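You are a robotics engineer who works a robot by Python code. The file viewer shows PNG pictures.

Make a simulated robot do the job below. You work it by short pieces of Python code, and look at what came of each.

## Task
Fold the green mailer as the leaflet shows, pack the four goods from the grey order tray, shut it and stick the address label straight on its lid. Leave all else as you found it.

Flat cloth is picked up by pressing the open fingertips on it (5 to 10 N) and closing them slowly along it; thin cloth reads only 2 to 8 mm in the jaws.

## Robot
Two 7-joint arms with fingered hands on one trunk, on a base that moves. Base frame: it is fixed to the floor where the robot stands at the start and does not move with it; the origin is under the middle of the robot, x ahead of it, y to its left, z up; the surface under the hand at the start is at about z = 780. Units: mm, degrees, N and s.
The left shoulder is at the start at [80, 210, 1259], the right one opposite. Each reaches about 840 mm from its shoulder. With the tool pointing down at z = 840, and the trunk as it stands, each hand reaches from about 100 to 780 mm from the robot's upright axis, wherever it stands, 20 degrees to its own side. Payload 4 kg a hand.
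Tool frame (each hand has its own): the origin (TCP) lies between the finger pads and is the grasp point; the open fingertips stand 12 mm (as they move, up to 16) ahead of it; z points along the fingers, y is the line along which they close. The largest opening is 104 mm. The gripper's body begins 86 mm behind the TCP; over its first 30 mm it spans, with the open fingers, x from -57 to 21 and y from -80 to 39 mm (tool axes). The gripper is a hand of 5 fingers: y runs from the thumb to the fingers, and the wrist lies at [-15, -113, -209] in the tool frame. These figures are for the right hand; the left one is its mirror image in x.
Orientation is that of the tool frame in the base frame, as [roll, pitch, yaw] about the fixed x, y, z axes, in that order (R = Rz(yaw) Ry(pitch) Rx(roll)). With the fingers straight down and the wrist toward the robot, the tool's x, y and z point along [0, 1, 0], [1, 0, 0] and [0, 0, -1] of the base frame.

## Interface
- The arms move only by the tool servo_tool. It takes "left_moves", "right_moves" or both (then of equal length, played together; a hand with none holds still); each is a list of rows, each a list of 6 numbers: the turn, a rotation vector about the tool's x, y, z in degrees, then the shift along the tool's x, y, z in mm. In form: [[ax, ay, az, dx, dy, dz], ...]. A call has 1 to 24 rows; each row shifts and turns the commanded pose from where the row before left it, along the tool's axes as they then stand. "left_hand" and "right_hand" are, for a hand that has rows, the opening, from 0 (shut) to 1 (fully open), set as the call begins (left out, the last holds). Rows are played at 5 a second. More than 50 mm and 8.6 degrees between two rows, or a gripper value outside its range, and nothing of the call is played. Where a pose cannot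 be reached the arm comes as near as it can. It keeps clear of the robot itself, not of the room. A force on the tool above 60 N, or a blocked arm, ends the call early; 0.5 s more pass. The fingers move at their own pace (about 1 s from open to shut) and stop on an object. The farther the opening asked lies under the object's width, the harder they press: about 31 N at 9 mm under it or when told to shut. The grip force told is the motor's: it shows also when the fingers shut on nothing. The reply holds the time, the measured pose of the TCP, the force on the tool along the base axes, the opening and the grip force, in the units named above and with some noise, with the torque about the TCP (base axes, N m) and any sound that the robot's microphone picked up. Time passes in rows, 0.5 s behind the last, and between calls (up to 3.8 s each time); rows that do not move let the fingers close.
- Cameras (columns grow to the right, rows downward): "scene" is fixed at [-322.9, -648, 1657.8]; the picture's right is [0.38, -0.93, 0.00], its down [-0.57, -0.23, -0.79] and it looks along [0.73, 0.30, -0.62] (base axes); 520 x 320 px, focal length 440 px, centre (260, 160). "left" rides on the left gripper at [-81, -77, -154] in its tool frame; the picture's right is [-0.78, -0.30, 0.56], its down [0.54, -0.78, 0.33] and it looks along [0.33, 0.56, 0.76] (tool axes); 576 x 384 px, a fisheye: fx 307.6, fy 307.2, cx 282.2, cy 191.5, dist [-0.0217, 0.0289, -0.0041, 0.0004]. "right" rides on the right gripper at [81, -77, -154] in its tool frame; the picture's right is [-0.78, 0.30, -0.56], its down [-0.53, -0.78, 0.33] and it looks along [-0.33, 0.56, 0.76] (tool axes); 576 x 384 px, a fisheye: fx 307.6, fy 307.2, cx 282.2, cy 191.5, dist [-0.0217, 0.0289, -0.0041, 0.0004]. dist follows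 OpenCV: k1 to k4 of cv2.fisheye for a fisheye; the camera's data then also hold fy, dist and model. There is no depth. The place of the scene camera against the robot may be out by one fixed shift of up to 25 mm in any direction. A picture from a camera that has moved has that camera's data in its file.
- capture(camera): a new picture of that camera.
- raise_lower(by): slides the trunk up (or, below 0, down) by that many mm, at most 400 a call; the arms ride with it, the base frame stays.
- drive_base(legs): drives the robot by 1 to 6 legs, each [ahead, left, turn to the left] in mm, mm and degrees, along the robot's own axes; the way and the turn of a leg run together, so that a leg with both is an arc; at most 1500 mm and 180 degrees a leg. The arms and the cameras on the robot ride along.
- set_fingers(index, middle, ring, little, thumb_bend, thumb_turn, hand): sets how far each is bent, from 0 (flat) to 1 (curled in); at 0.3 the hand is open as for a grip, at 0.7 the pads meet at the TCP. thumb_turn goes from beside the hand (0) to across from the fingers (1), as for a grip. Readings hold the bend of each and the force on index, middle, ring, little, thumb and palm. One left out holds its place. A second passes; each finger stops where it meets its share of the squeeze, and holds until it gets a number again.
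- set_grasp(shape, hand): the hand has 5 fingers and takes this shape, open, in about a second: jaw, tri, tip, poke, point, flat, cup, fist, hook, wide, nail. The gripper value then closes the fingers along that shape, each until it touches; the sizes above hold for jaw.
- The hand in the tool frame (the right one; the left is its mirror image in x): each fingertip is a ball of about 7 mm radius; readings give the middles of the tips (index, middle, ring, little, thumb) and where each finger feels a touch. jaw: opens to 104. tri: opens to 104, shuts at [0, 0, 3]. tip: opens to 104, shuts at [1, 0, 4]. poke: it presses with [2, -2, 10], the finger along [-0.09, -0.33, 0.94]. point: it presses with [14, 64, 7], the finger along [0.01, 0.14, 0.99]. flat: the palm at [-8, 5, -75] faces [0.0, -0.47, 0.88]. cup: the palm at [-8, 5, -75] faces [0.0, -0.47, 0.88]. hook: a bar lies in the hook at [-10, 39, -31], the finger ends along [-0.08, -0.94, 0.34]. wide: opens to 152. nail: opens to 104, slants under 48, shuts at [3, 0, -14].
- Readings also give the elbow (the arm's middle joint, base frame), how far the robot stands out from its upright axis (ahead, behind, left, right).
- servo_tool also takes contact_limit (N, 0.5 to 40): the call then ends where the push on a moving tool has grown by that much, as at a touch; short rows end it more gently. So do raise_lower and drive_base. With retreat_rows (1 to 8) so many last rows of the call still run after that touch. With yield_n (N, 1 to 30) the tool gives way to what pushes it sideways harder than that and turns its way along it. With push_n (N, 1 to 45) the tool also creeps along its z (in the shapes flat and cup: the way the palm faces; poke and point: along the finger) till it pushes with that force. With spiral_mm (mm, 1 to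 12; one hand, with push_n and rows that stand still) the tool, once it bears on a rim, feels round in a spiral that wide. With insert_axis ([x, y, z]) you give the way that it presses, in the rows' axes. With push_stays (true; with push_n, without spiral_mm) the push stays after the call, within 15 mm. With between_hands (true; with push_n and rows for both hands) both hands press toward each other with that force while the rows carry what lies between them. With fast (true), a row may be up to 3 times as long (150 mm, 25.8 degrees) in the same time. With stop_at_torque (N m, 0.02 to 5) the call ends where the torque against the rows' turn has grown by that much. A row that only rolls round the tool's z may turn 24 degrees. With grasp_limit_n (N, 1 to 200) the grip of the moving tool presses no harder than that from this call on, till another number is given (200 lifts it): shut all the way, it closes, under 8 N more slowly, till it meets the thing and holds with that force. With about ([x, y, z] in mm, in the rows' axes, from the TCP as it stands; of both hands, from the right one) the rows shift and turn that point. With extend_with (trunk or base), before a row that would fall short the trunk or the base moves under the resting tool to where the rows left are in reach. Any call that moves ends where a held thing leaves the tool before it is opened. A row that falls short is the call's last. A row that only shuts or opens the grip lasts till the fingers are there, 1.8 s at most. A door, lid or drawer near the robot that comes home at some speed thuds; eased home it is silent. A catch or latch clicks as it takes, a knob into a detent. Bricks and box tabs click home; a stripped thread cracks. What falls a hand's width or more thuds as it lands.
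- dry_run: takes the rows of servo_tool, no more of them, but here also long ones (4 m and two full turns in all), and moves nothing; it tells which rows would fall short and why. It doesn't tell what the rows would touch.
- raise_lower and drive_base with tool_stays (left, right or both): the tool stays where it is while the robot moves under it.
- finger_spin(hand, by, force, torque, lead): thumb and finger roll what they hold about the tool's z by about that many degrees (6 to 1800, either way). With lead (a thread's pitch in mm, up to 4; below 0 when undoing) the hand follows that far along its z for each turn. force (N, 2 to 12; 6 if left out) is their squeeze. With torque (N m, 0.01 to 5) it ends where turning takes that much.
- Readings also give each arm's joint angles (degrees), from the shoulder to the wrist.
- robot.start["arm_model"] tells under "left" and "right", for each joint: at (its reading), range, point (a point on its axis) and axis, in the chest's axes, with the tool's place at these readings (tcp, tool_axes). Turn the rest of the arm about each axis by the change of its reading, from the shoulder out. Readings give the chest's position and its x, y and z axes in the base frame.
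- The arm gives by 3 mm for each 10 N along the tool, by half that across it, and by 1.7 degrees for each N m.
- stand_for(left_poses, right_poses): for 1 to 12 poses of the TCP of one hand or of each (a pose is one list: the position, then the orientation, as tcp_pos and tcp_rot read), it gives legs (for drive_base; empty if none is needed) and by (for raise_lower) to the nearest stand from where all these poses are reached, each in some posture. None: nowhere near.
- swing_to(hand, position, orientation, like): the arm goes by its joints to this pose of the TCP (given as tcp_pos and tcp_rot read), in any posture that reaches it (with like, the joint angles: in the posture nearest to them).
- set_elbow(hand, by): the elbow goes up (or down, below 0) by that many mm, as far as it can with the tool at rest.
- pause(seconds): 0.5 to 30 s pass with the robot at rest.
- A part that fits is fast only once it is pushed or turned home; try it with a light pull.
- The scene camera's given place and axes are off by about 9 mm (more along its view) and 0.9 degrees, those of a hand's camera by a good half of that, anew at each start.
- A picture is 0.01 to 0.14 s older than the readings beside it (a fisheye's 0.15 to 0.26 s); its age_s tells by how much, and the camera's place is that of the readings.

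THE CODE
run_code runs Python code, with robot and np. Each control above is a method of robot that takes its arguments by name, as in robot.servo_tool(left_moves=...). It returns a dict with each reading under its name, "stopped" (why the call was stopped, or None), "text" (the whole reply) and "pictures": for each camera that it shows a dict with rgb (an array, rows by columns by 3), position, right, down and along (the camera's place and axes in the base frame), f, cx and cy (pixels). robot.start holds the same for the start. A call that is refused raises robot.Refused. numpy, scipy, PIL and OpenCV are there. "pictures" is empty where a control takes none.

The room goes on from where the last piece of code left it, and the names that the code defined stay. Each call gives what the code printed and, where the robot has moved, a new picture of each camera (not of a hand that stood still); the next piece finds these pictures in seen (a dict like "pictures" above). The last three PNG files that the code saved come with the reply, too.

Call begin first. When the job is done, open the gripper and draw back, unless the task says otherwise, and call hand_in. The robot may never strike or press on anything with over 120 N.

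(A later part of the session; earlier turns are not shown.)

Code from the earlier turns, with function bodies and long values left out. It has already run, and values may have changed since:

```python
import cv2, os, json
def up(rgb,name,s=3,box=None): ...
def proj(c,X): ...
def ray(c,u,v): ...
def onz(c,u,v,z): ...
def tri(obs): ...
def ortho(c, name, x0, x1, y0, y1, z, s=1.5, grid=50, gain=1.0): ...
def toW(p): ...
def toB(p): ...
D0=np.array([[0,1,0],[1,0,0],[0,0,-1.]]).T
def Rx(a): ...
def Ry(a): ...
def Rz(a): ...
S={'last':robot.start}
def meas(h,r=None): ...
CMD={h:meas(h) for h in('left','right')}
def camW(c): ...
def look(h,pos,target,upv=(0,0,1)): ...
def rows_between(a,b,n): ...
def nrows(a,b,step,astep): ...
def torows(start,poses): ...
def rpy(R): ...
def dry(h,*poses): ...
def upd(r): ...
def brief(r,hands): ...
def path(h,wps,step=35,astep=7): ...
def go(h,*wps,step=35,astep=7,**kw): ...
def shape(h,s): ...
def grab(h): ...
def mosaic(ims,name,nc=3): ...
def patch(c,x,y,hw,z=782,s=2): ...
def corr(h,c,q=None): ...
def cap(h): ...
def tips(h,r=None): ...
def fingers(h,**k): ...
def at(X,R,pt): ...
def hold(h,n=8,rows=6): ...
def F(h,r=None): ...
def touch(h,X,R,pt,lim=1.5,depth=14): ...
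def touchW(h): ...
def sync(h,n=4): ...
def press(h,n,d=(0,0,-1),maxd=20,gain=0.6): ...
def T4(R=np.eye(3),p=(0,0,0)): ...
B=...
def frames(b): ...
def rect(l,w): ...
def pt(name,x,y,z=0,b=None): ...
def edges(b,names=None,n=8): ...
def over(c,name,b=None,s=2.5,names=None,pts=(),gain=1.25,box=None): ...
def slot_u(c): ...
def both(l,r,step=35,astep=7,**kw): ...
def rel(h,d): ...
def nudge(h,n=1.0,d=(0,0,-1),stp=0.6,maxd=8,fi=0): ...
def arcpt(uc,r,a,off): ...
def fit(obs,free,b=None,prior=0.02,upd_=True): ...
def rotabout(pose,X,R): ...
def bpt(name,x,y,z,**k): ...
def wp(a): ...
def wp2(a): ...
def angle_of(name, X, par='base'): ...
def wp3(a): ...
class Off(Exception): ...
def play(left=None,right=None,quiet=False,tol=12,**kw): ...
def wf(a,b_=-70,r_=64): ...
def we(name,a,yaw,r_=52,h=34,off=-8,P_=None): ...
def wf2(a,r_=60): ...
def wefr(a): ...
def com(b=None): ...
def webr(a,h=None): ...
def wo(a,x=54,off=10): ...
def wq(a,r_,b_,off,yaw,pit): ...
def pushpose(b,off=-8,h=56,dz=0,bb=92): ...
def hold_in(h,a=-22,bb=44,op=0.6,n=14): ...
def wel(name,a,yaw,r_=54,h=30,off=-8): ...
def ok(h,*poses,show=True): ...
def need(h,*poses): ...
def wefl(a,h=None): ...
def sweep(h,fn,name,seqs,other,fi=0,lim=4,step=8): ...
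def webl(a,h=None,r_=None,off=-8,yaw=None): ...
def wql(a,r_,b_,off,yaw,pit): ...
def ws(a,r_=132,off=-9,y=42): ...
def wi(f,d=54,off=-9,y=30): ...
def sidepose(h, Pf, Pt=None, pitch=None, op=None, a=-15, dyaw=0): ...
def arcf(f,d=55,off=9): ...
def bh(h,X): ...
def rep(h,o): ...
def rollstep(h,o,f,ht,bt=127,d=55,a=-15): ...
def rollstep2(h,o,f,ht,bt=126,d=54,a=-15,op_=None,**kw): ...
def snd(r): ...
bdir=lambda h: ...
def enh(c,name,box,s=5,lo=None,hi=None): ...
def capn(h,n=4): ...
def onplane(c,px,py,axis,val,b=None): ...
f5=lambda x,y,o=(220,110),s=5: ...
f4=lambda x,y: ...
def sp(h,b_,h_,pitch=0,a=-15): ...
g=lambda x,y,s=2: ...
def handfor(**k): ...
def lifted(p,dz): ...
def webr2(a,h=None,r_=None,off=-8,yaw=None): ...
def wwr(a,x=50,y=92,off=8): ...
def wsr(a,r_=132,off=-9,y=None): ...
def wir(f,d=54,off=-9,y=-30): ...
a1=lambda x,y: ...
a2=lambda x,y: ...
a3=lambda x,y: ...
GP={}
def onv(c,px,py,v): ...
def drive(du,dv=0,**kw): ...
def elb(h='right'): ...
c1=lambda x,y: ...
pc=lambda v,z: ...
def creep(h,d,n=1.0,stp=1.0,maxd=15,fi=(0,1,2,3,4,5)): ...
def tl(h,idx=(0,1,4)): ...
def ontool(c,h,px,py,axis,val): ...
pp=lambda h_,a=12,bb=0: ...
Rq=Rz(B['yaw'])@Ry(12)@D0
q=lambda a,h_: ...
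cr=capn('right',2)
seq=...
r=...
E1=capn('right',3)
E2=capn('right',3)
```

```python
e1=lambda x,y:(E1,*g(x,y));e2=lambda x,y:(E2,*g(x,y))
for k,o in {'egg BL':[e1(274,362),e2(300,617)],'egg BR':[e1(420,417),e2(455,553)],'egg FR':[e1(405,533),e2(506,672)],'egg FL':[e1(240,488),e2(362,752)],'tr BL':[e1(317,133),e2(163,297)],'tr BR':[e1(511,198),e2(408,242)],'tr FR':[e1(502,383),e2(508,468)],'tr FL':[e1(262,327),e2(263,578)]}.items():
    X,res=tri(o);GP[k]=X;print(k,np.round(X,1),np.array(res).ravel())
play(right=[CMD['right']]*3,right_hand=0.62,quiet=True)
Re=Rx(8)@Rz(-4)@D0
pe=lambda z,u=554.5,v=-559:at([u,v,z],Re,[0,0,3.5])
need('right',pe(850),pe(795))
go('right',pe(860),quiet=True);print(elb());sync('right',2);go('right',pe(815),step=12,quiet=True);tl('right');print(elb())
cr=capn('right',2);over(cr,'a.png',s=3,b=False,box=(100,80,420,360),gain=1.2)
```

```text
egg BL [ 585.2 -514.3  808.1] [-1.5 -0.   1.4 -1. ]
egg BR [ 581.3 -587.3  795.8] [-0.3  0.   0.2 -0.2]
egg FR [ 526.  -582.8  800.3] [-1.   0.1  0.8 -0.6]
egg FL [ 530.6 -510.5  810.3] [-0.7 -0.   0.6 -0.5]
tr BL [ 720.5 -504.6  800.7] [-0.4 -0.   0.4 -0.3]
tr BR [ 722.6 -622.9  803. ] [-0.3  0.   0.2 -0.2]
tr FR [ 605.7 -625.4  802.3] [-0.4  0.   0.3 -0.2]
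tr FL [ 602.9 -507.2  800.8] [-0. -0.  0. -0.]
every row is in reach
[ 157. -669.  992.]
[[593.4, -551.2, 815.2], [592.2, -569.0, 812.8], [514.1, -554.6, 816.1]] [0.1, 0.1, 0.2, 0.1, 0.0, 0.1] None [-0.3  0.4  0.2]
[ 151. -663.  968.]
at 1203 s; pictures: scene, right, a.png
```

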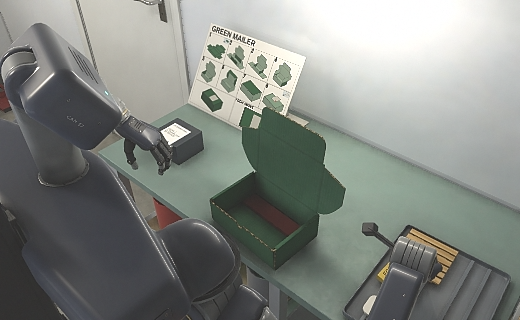

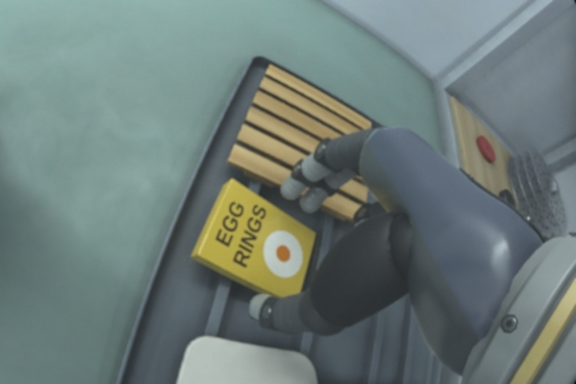

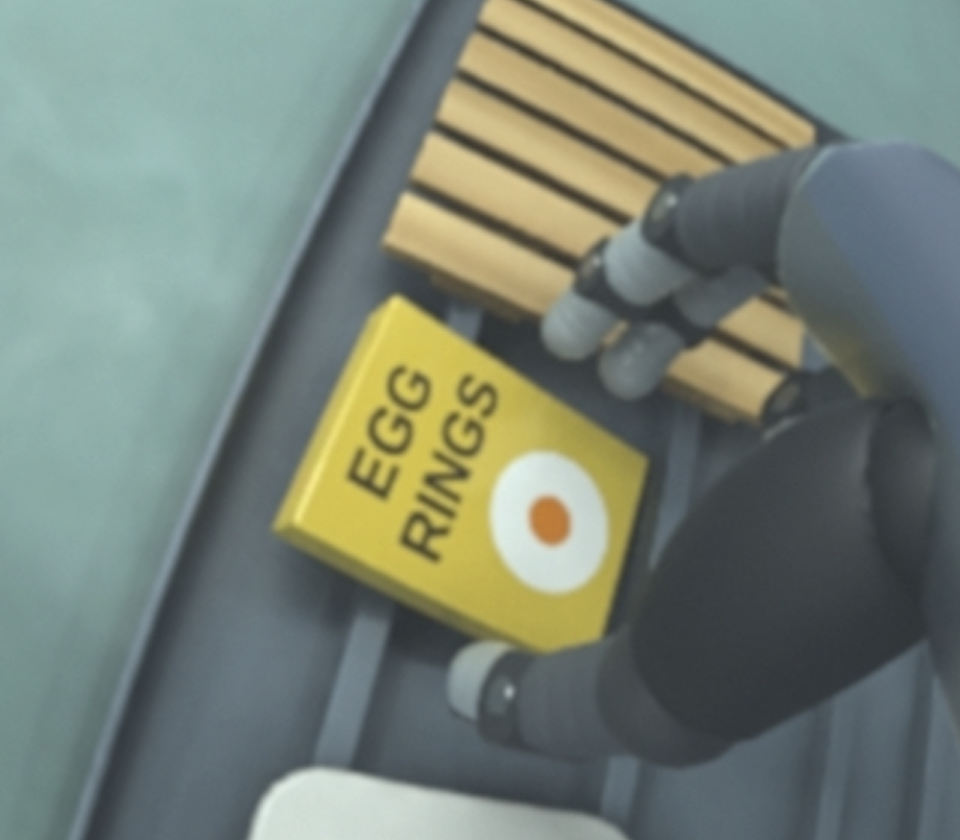

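```python
go('right',pe(806,u=553),step=4,quiet=True)
creep('right',[0,0,-1],1.0,1.5,10);tl('right')
play(right=[CMD['right']]*6,right_hand=0.0,grasp_limit_n=9,quiet=True);tl('right');print(S['last']['right_gripper_width'])
cr=capn('right',2);over(cr,'a.png',s=3,b=False,box=(100,80,420,360),gain=1.2)
```

```text
creep 9.0 [0.0, 2.6, 0.0, 0.0, 0.0, 0.0] [None, [606.0, -571.3, 801.3], None, None, None] [-0.5 -0.2  3.3]
[[592.8, -551.4, 797.6], [591.1, -569.4, 794.7], [513.4, -554.5, 798.3]] [0.1, 2.8, 0.1, 0.0, 0.1, 0.0] [None, [606.3, -571.0, 801.3], None, None, None] [ 0.4 -0.6  2.9]
[[585.4, -551.2, 796.2], [584.9, -567.0, 795.0], [520.1, -554.6, 797.2]] [4.5, 4.2, 0.1, 0.1, 8.6, 0.0] [[580.4, -551.2, 796.9], [579.5, -567.0, 793.4], None, None, [524.1, -554.9, 797.2]] [ 0.  -0.1  0.2]
50.8
at 1210 s; pictures: scene, right, a.png
```

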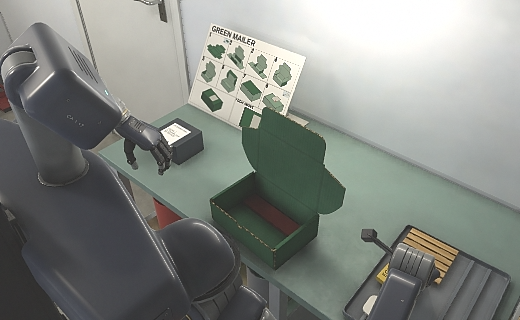

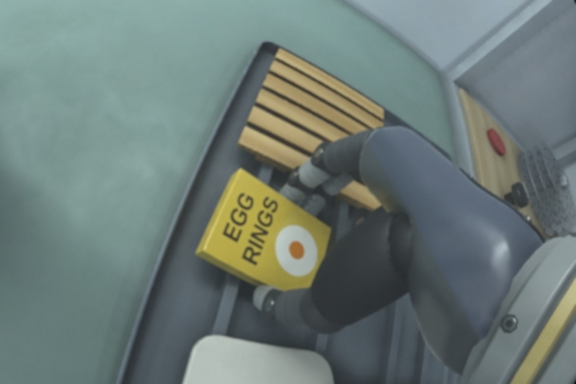

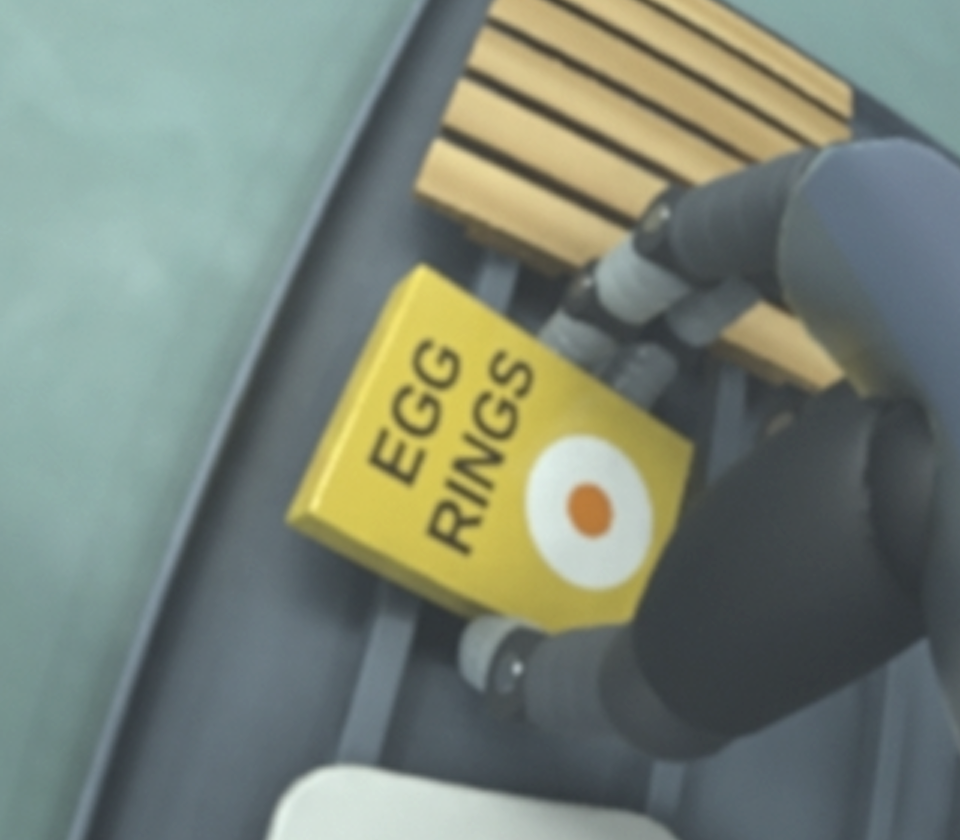

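```python
play(right=[CMD['right']]*2,right_hand=0.0,grasp_limit_n=12,quiet=True)
r=go('right',rel('right',[-3,0,20]),step=6,quiet=True);r=go('right',rel('right',[0,20,110]),step=20,quiet=True);snd(r);tl('right')
Rp=Rz(B['yaw']+90)@D0
pp=lambda h_,a=-15,bb=0:at(pt('base',a,bb,h_),Rp,[0,0,11.5])
seq=[(np.array([490,-470,950.]),Rz(10)@D0),(np.array([460,-350,950.]),Rz(45)@D0),pp(140)]
need('right',*seq,pp(0))
for p in seq:
    r=go('right',p,step=25,astep=6,quiet=True);snd(r);print(elb(),r['right_finger forces'])
sync('right',2)
cr=capn('right',2);over(cr,'a.png',s=2,gain=1.4)
```

```text
[[582.5, -533.0, 926.7], [581.3, -549.9, 924.5], [516.5, -536.1, 926.7]] [5.5, 6.0, 0.1, 0.0, 11.5, 0.1] [[577.8, -533.1, 927.1], [576.8, -549.7, 924.8], None, None, [520.8, -537.0, 927.0]] [ 1.1 -0.7  0.1]
every row is in reach
[ 170. -687. 1046.] [5.5, 6.1, 0.0, 0.1, 11.6, 0.1]
[ 229. -667. 1038.] [5.5, 6.2, 0.0, 0.0, 11.5, 0.0]
[ 353. -570. 1042.] [5.5, 6.2, 0.0, 0.0, 11.6, 0.1]
at 1220 s; pictures: scene, right, a.png
```

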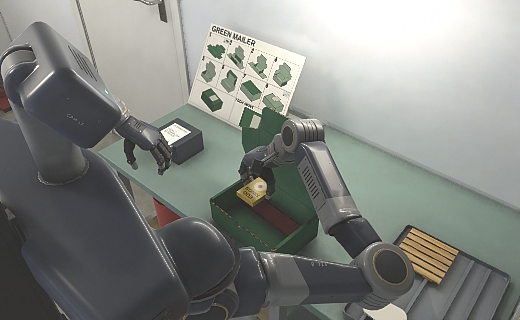

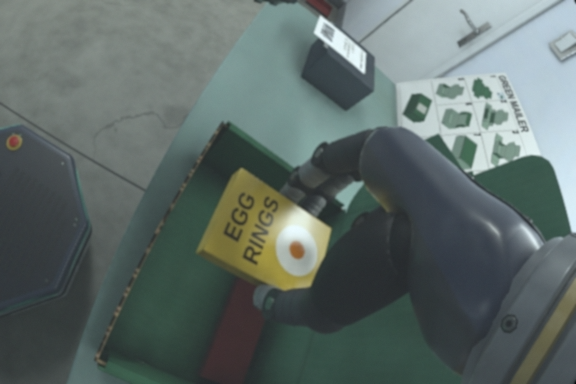

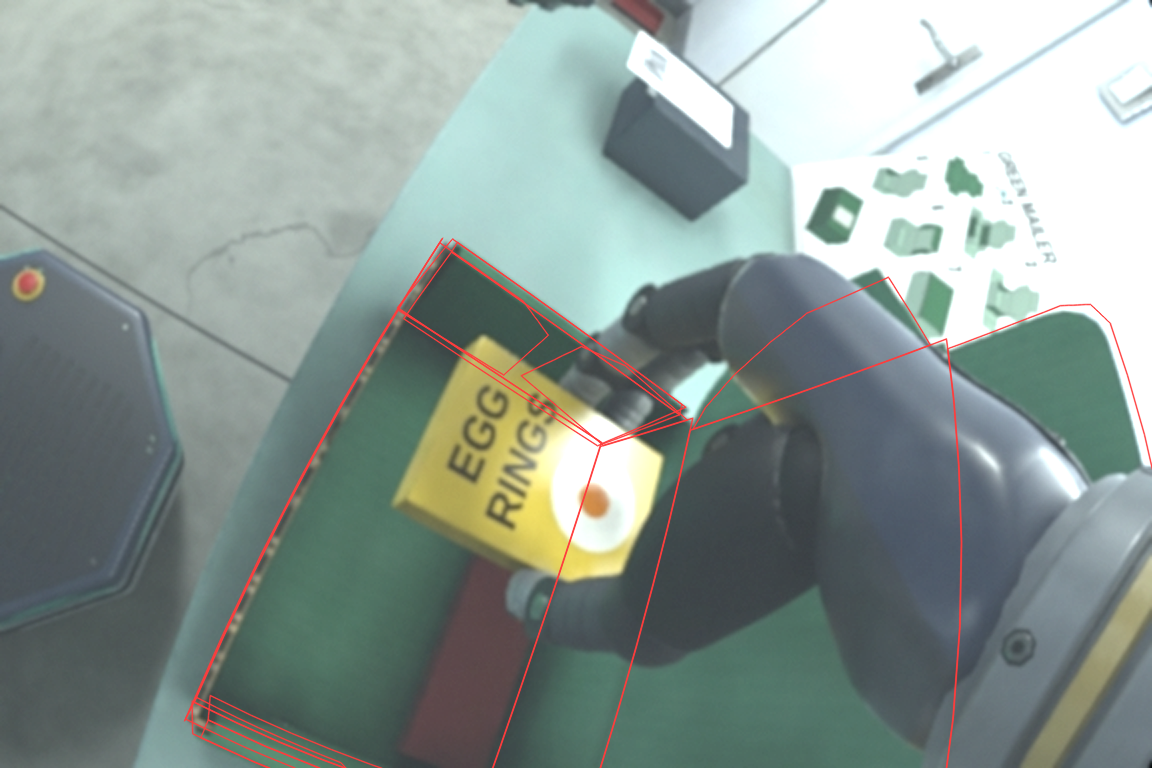

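```python
print([ontool(cr,'right',*g(*q_),2,-2.5) for q_ in[(484,336),(404,497),(663,458)]],[onplane(cr,*g(*q_),2,10) for q_ in[(402,750),(470,560),(524,650)]])
def setdown(h,fn,h1=18,thr=1.2,n=14,stp=1.5):
    r=go(h,fn(h1),step=12,quiet=True,contact_limit=4)
    if r['stopped']: return
    for i in range(n):
        r=play(**{h:[rel(h,[0,0,-stp])]*3},quiet=True)
        f=toW(r[h+'_mean force']) if h+'_mean force' in r else F(h)
        if f[2]>thr: break
    print('down',np.round(f,1),np.round(meas(h)[0],1),r[h+'_finger forces'])
setdown('right',lambda h_:pp(h_,a=-14),h1=7)
r=play(right=[CMD['right']]*3,right_hand=0.7,quiet=True);snd(r)
r=go('right',rel('right',[0,0,20]),rel('right',[0,0,135]),step=20,quiet=True);snd(r)
cr=capn('right',2);over(cr,'a.png',s=2,gain=1.4)
```

```text
[array([44.9, 25.4, -2.5]), array([ 45.7, -28.8,  -2.5]), array([-27.1,  24.8,  -2.5])] [array([ 20.9, -97.8,  10. ]), array([18.2,  6.3, 10. ]), array([ 65. , -25.7,  10. ])]
down [ 0.1 -0.2  1.5] [ 473.7 -198.7  795.2] [5.5, 6.5, 0.0, 0.1, 12.0, 0.1]
at 1233 s; pictures: scene, right, a.png
```

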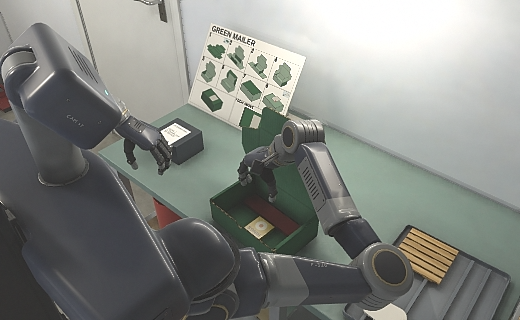

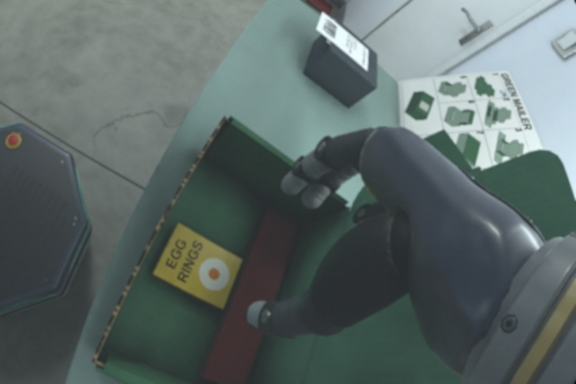

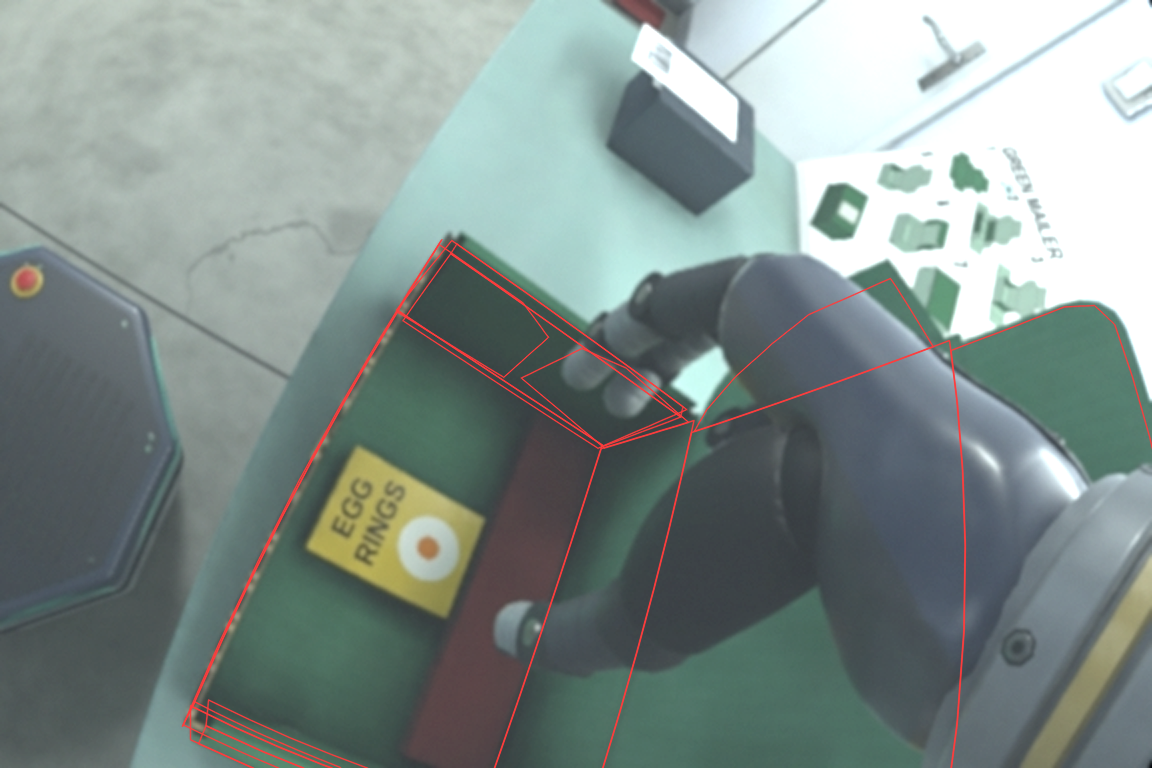

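```python
seq=[(np.array([460,-350,950.]),Rz(45)@D0),(np.array([520,-480,940.]),Rz(10)@D0),(np.array([640,-560,900.]),Rz(1.3)@D0)]
need('right',*seq)
for p in seq:
    r=go('right',p,step=30,astep=7,quiet=True);print(elb())
shape('right','wide');WT={}
for o in (1.0,0.9,0.84,0.77,0.92):
    r=play(right=[CMD['right']]*4,right_hand=o,quiet=True);WT[o]=np.array(r['right_fingertips']);print(o,r['right_gripper_width'],r['right_fingertips'])
sync('right',2)
cr=capn('right',2);over(cr,'a.png',s=2,gain=1.2,b=False,pts=[GP[k] for k in('tr BL','tr BR','tr FR','tr FL')])
```

```text
every row is in reach
[ 230. -669. 1044.]
[ 183. -682. 1043.]
[ 248. -662. 1044.]
1.0 150.5 [[6.3, 82.9, -14.4], [-11.1, 83.3, -13.0], [-27.9, 83.3, -16.8], [-45.8, 77.7, -38.4], [-0.3, -83.7, -15.8]]
0.9 139.2 [[6.6, 74.7, -8.0], [-10.9, 75.5, -7.1], [-27.9, 75.2, -10.4], [-44.0, 72.1, -30.7], [0.3, -75.9, -8.4]]
0.84 127.9 [[5.8, 70.5, -3.7], [-10.8, 71.3, -3.5], [-27.4, 72.5, -6.8], [-43.3, 67.9, -26.1], [-0.5, -70.1, -6.7]]
0.77 115.2 [[6.3, 63.6, -0.6], [-11.1, 64.9, 0.9], [-27.1, 67.2, -4.0], [-42.7, 63.0, -23.3], [-0.3, -64.7, -1.0]]
0.92 139.5 [[5.8, 75.7, -9.2], [-10.6, 77.3, -8.3], [-28.4, 76.4, -11.9], [-44.0, 72.6, -32.1], [0.2, -77.6, -9.4]]
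at 1247 s; pictures: scene, right, a.png
```

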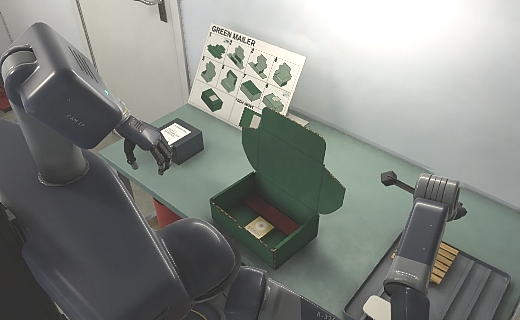

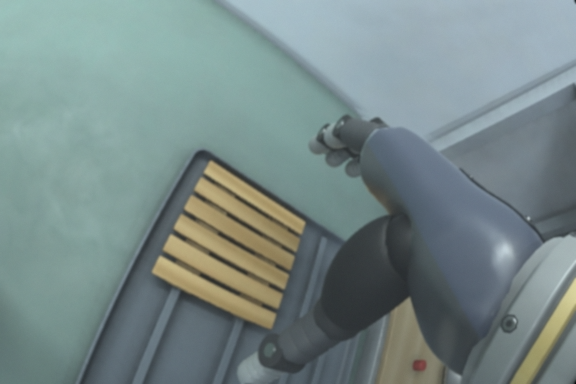

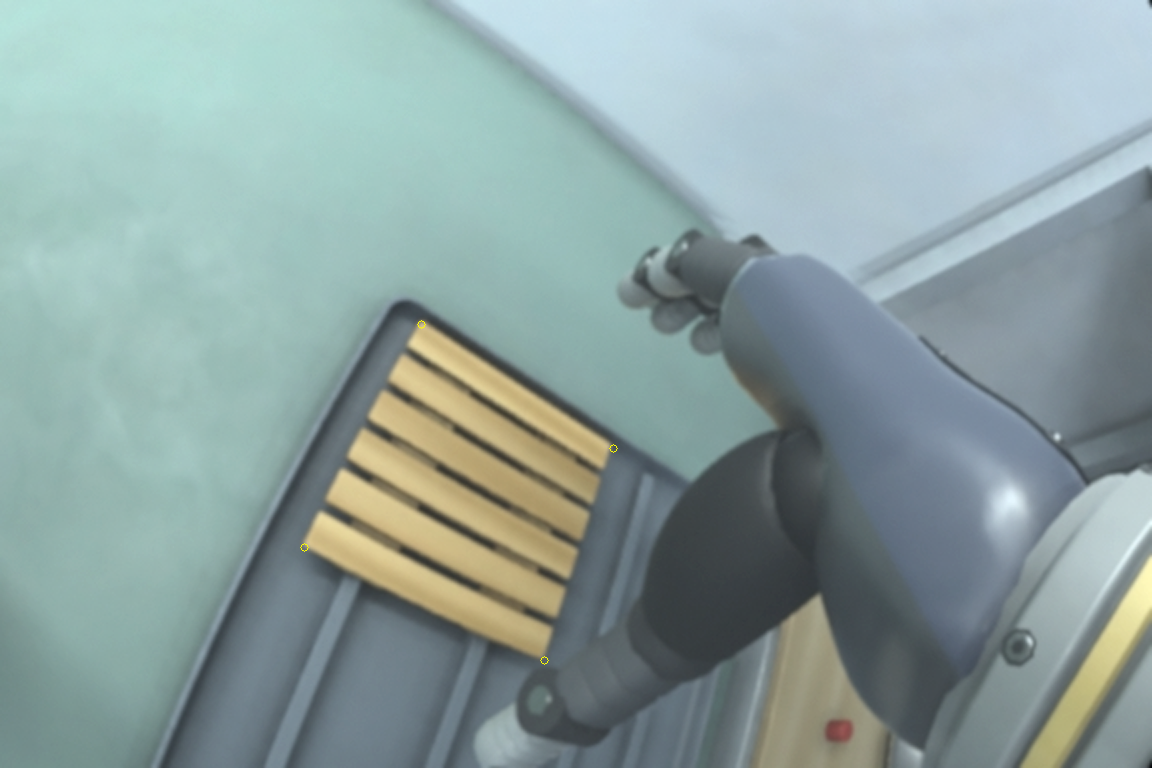

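```python
r=play(right=[CMD['right']]*4,right_hand=0.88,quiet=True);ft=np.array(r['right_fingertips']);print(ft);FM=(ft[0]+ft[1])/2
Rt=Rz(1.3)@D0
pf=lambda u,z,v=-565:at([u,v,z],Rt,FM)
need('right',pf(733,830),pf(733,797),pf(700,797))
go('right',pf(733,825),step=20,quiet=True);sync('right',2);go('right',pf(733,809),step=6,quiet=True)
creep('right',[0,0,-1],1.0,1.2,9);tl('right')
play(right=[rel('right',[0,0,1.2])],quiet=True)
r=go('right',rel('right',[-10,0,0]),step=2.5,quiet=True,contact_limit=4);tl('right')
if not r['stopped']:
    go('right',pf(722,799.5),pf(703,799),step=3,quiet=True,contact_limit=4);tl('right')
cr=capn('right',2);over(cr,'a.png',s=2,gain=1.2,b=False)
```

```text
[[  6.   72.5  -6.3]
 [-11.   73.9  -5. ]
 [-26.7  75.4  -8.4]
 [-44.1  71.5 -30. ]
 [ -0.6 -73.6  -7. ]]
every row is in reach
creep 7.2 [0.0, 1.1, 0.0, 0.1, 0.0, 0.1] [None, [737.8, -570.8, 795.4], None, None, None] [-0.1 -1.4  1.3]
[[731.6, -556.1, 804.6], [734.9, -572.7, 803.8], [585.7, -567.1, 803.8]] [0.0, 1.4, 0.1, 0.1, 0.0, 0.0] [None, [738.5, -570.9, 796.2], None, None, None] [0.1 0.3 2.3]
[[722.9, -556.2, 802.8], [725.0, -573.2, 801.5], [577.1, -566.9, 802.7]] [0.1, 0.0, 0.0, 0.0, 0.1, 0.1] None [ 0.2 -0.2 -0.5]
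[[704.1, -555.8, 800.1], [705.0, -572.5, 799.2], [557.1, -566.2, 800.4]] [0.2, 0.0, 0.0, 0.0, 0.0, 0.0] None [ 0.1  0.8 -0.1]
at 1260 s; pictures: scene, right, a.png
```

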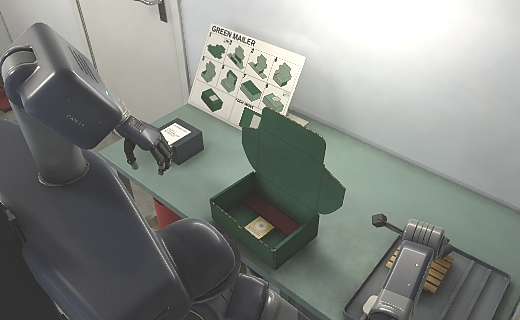

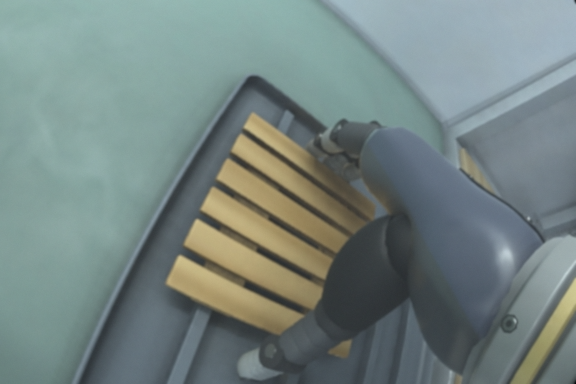

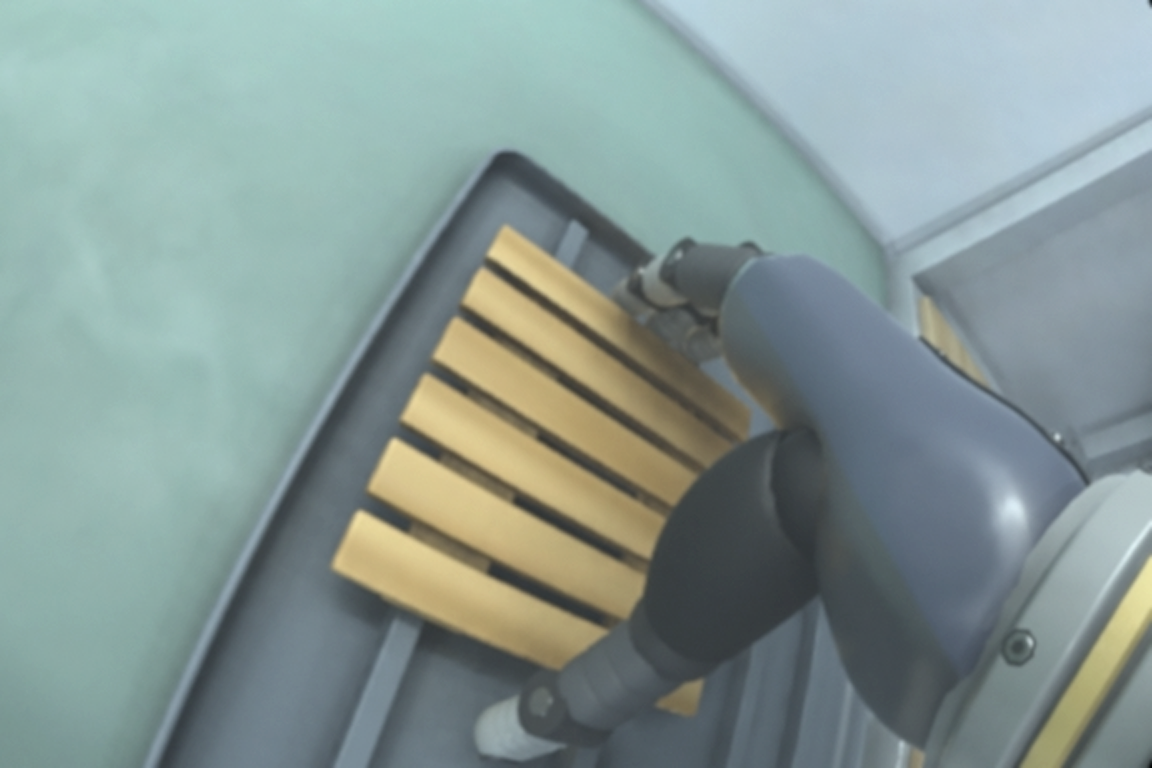

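```python
print([np.round(onz(cr,*g(*q_),802),1) for q_ in[(505,225),(332,567),(697,714),(750,412)]])
go('right',(np.array([638,-564,798.]),Rt),step=4,quiet=True)
r=play(right=[CMD['right']]*7,right_hand=0.6,grasp_limit_n=14,quiet=True);tl('right',(0,1,2,4));print(S['last']['right_gripper_width'])
r=go('right',rel('right',[0,0,15]),step=4,quiet=True);snd(r);tl('right',(0,1,2,4))
cr=capn('right',2);over(cr,'a.png',s=2,gain=1.2,b=False)
```

```text
[array([ 690.2, -504.4,  802. ]), array([ 573.5, -508.6,  802. ]), array([ 578.8, -627.4,  802. ]), array([ 693.8, -621.1,  802. ])]
[[703.0, -556.5, 798.8], [703.2, -573.2, 798.0], [704.8, -590.5, 800.7], [573.2, -566.3, 800.5]] [9.3, 4.3, 2.1, 0.0, 16.1, 0.1] [[697.8, -556.9, 801.0], [698.5, -573.6, 796.9], [698.9, -590.2, 800.4], None, [577.8, -565.4, 800.4]] [ 1.1 -0.6  4.9]
107.8
[[689.7, -557.5, 809.8], [691.9, -575.4, 808.9], [690.9, -591.2, 813.0], [578.3, -566.7, 810.1]] [0.1, 0.0, 0.0, 0.1, 0.0, 0.0] None [-0.2 -0.3 -1.1]
at 1266 s; pictures: scene, right, a.png
```

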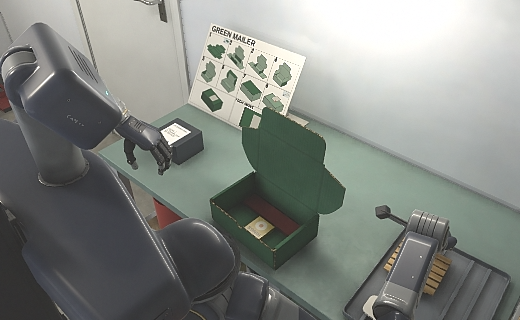

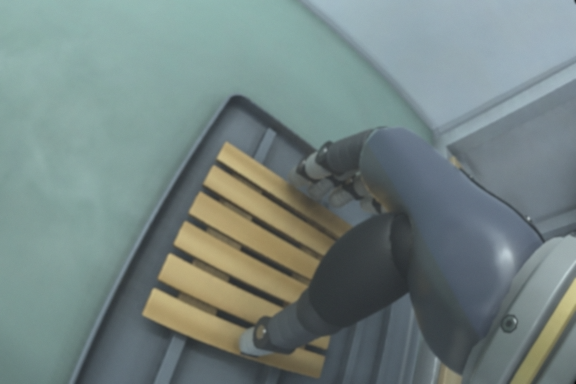

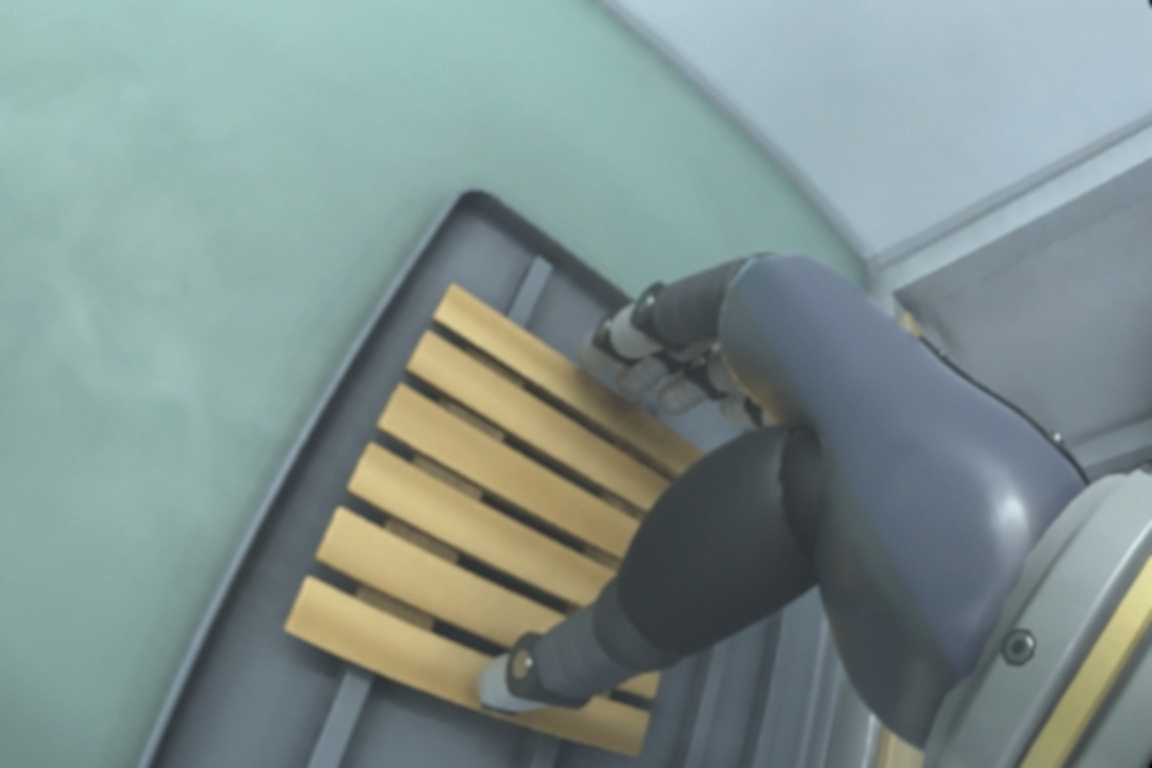

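```python
print('thumb IP',ontool(cr,'right',*g(522,662),0,8),S['last']['right_fingertips'][4],'DIP',ontool(cr,'right',*g(600,335),0,13),'PIP',ontool(cr,'right',*g(648,303),0,14))
r=play(right=[rel('right',[0,0,5])]*4,right_hand=0.88,quiet=True);sync('right',2)
cr=capn('right',2)
print([np.round(onz(cr,*g(*q_),802),1) for q_ in[(455,283),(286,629),(641,753)]])
over(cr,'a.png',s=2,gain=1.2,b=False)
```

```text
thumb IP [  8.  -57.3 -14. ] [-0.3, -59.3, 2.6] DIP [13.  51.1 -3.6] PIP [ 14.   49.8 -29.6]
[array([ 685.9, -503.2,  802. ]), array([ 564.6, -508.8,  802. ]), array([ 571.8, -630.4,  802. ])]
at 1268 s; pictures: scene, right, a.png
```

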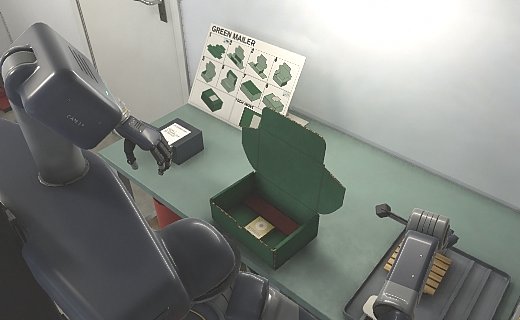

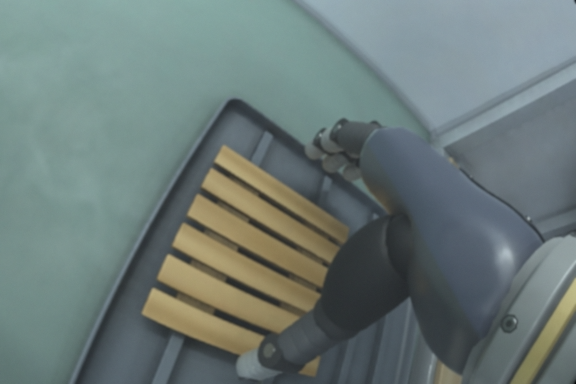

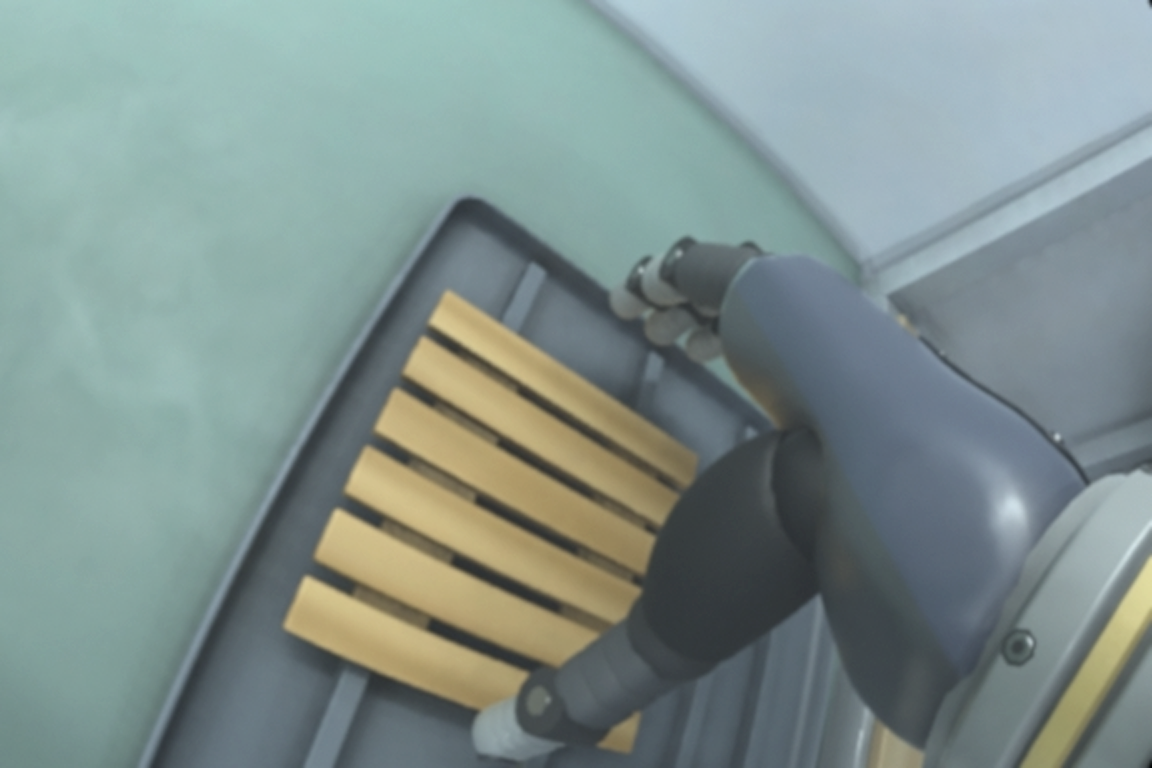

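```python
Q=np.array([onz(cr,*g(*q_),802) for q_ in[(447,290),(285,626),(632,752),(698,457)]]);print(np.round(Q,1));ct=Q.mean(0)
yw=np.degrees(np.arctan2(*((Q[0]-Q[1]+Q[3]-Q[2])[[1,0]])));print(ct,yw)
Rt=Rz(yw)@D0
go('right',(np.array([ct[0]+1,ct[1]+3,815.]),Rt),step=6,quiet=True)
r=go('right',(np.array([ct[0]+1,ct[1]+3,793.]),Rt),step=4,quiet=True,contact_limit=3);tl('right',(0,1,2,4))
r=play(right=[CMD['right']]*7,right_hand=0.6,grasp_limit_n=12,quiet=True);tl('right',(0,1,2,4));print(S['last']['right_gripper_width'])
for i in range(3):
    r=go('right',rel('right',[0,0,4]),step=2,quiet=True);snd(r);tl('right',(0,1,2,4))
    if r['stopped']: break
cr=capn('right',2);over(cr,'a.png',s=2,gain=1.2,b=False)
```

```text
[[ 681.5 -502.2  802. ]
 [ 565.2 -508.2  802. ]
 [ 571.1 -626.4  802. ]
 [ 687.6 -619.7  802. ]]
[ 626.4 -564.1  802. ] 3.127244281629794
[[700.6, -550.0, 798.9], [701.1, -568.1, 798.6], [702.4, -584.8, 804.0], [552.5, -563.7, 800.7]] [0.0, 0.1, 0.0, 0.0, 0.0, 0.0] None [ 0.4 -0.3 -0.8]
[[690.9, -550.4, 796.7], [690.4, -569.3, 794.4], [692.0, -584.8, 799.0], [559.6, -564.5, 798.2]] [12.7, 3.0, 0.6, 0.0, 17.3, 0.0] [[684.3, -551.1, 800.5], [684.5, -569.4, 795.4], [686.5, -584.9, 799.7], None, [565.0, -563.6, 800.3]] [-1.   0.6  6.3]
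111.7
[[693.7, -548.7, 797.7], [692.7, -567.2, 795.9], [693.5, -583.3, 800.5], [560.3, -564.0, 801.1]] [11.8, 3.8, 1.2, 0.0, 16.9, 0.0] [[686.8, -549.8, 801.7], [688.1, -567.3, 796.3], [688.0, -583.4, 801.5], None, [567.0, -562.2, 801.6]] [-0.  -0.2  2.1]
[[690.8, -550.9, 800.3], [691.1, -568.7, 798.3], [691.9, -584.8, 802.8], [560.5, -563.9, 804.2]] [8.8, 4.3, 2.2, 0.1, 15.1, 0.0] [[685.4, -551.3, 801.1], [685.6, -569.3, 799.3], [687.0, -584.9, 803.7], None, [565.7, -564.7, 805.0]] [-0.9  0.1 -0.4]
[[688.8, -551.4, 804.5], [688.8, -567.8, 802.2], [690.2, -585.2, 806.2], [558.9, -563.5, 807.0]] [6.2, 4.5, 3.3, 0.1, 14.2, 0.0] [[684.4, -551.7, 803.9], [683.3, -567.9, 802.5], [684.9, -585.9, 807.0], None, [564.5, -562.9, 807.9]] [-0.9 -1.3 -0.6]
at 1277 s; pictures: scene, right, a.png
```

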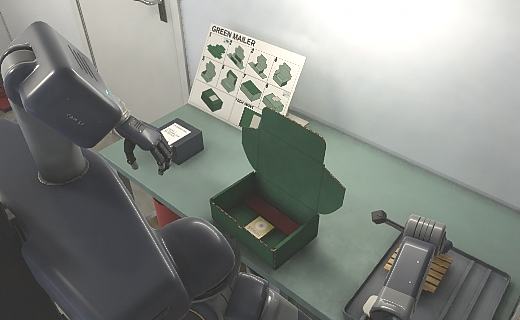

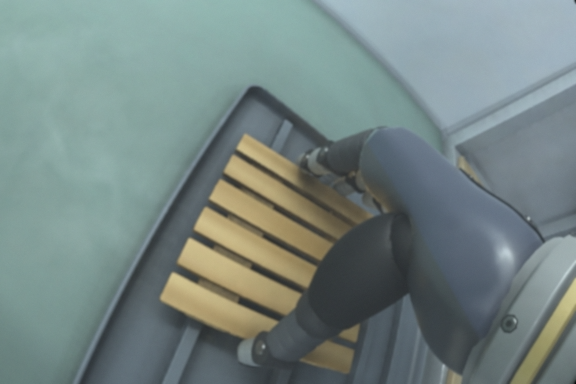

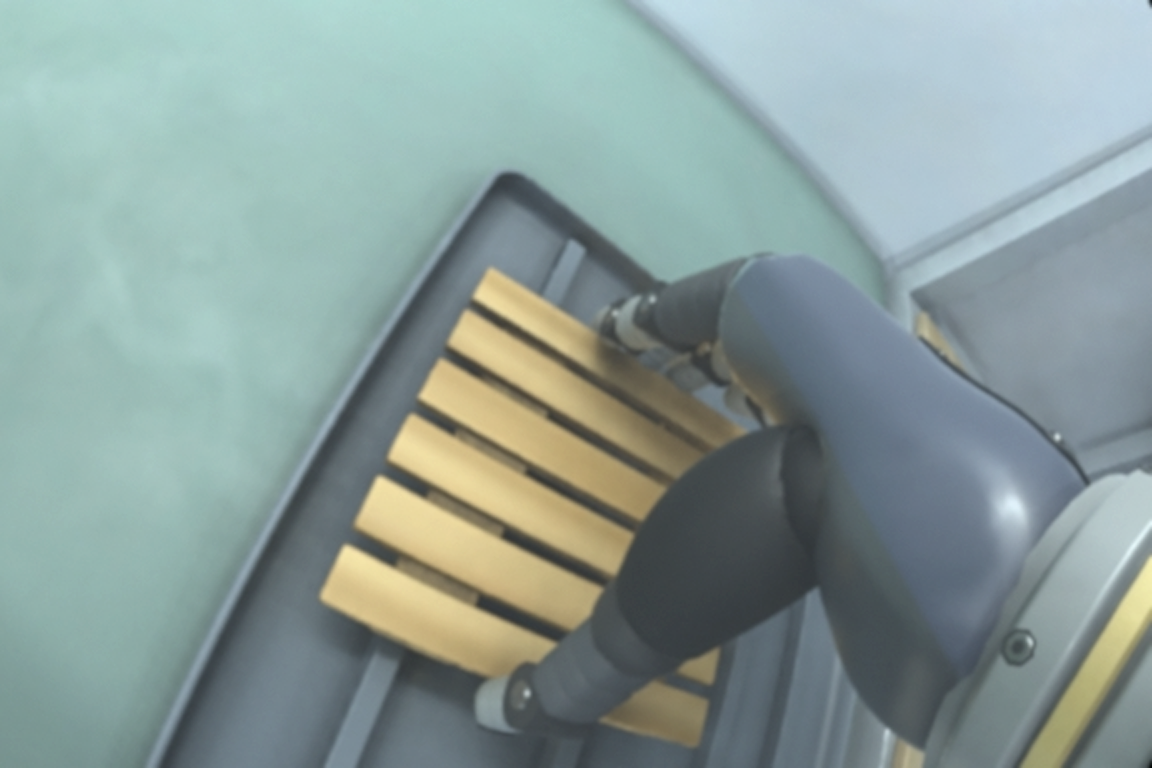

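```python
go('right',rel('right',[0,0,5]),step=2.5,quiet=True)
ims=[]
for i in range(4):
    r=upd(robot.pause(seconds=2));print(r['right_finger forces'],r['right_gripper_width'],[l for l in r['text'].split('\n') if 'right_touch' in l],r['right_mean force'])
    c=capn('right',2);ims.append(cv2.resize(c['rgb'][110:384,140:400],None,fx=2,fy=2,interpolation=cv2.INTER_CUBIC))
mosaic(ims,'a.png',2)
```

```text
[5.5, 5.3, 3.9, 0.1, 14.5, 0.1] 111.1 ['right_touch: [[5.3, 57.6, 3.2], [-12.2, 57.8, 1.8], [-27.6, 58.0, -1.7], -, [0.1, -61.9, -3.8]]'] [-0.03, -0.13, -0.53]
[5.1, 5.3, 4.0, 0.0, 14.7, 0.0] 111.2 ['right_touch: [[5.9, 58.6, 3.0], [-11.9, 58.0, 1.8], [-28.1, 58.4, -1.8], -, [0.5, -61.4, -4.3]]'] [0.02, 0.06, -0.49]
[5.3, 5.2, 4.1, 0.0, 14.8, 0.0] 111.2 ['right_touch: [[6.0, 58.3, 2.7], [-11.5, 58.5, 2.4], [-27.5, 58.0, -2.6], -, [0.5, -62.2, -3.9]]'] [-0.11, -0.05, -0.48]
[5.2, 5.6, 5.2, 0.0, 16.0, 0.1] 112.0 ['right_touch: [[5.7, 57.4, 3.7], [-11.9, 58.0, 1.6], [-27.8, 58.3, -1.8], -, [-0.2, -62.0, -4.4]]'] [-0.1, -0.01, -0.66]
at 1286 s; pictures: scene, right, a.png
```

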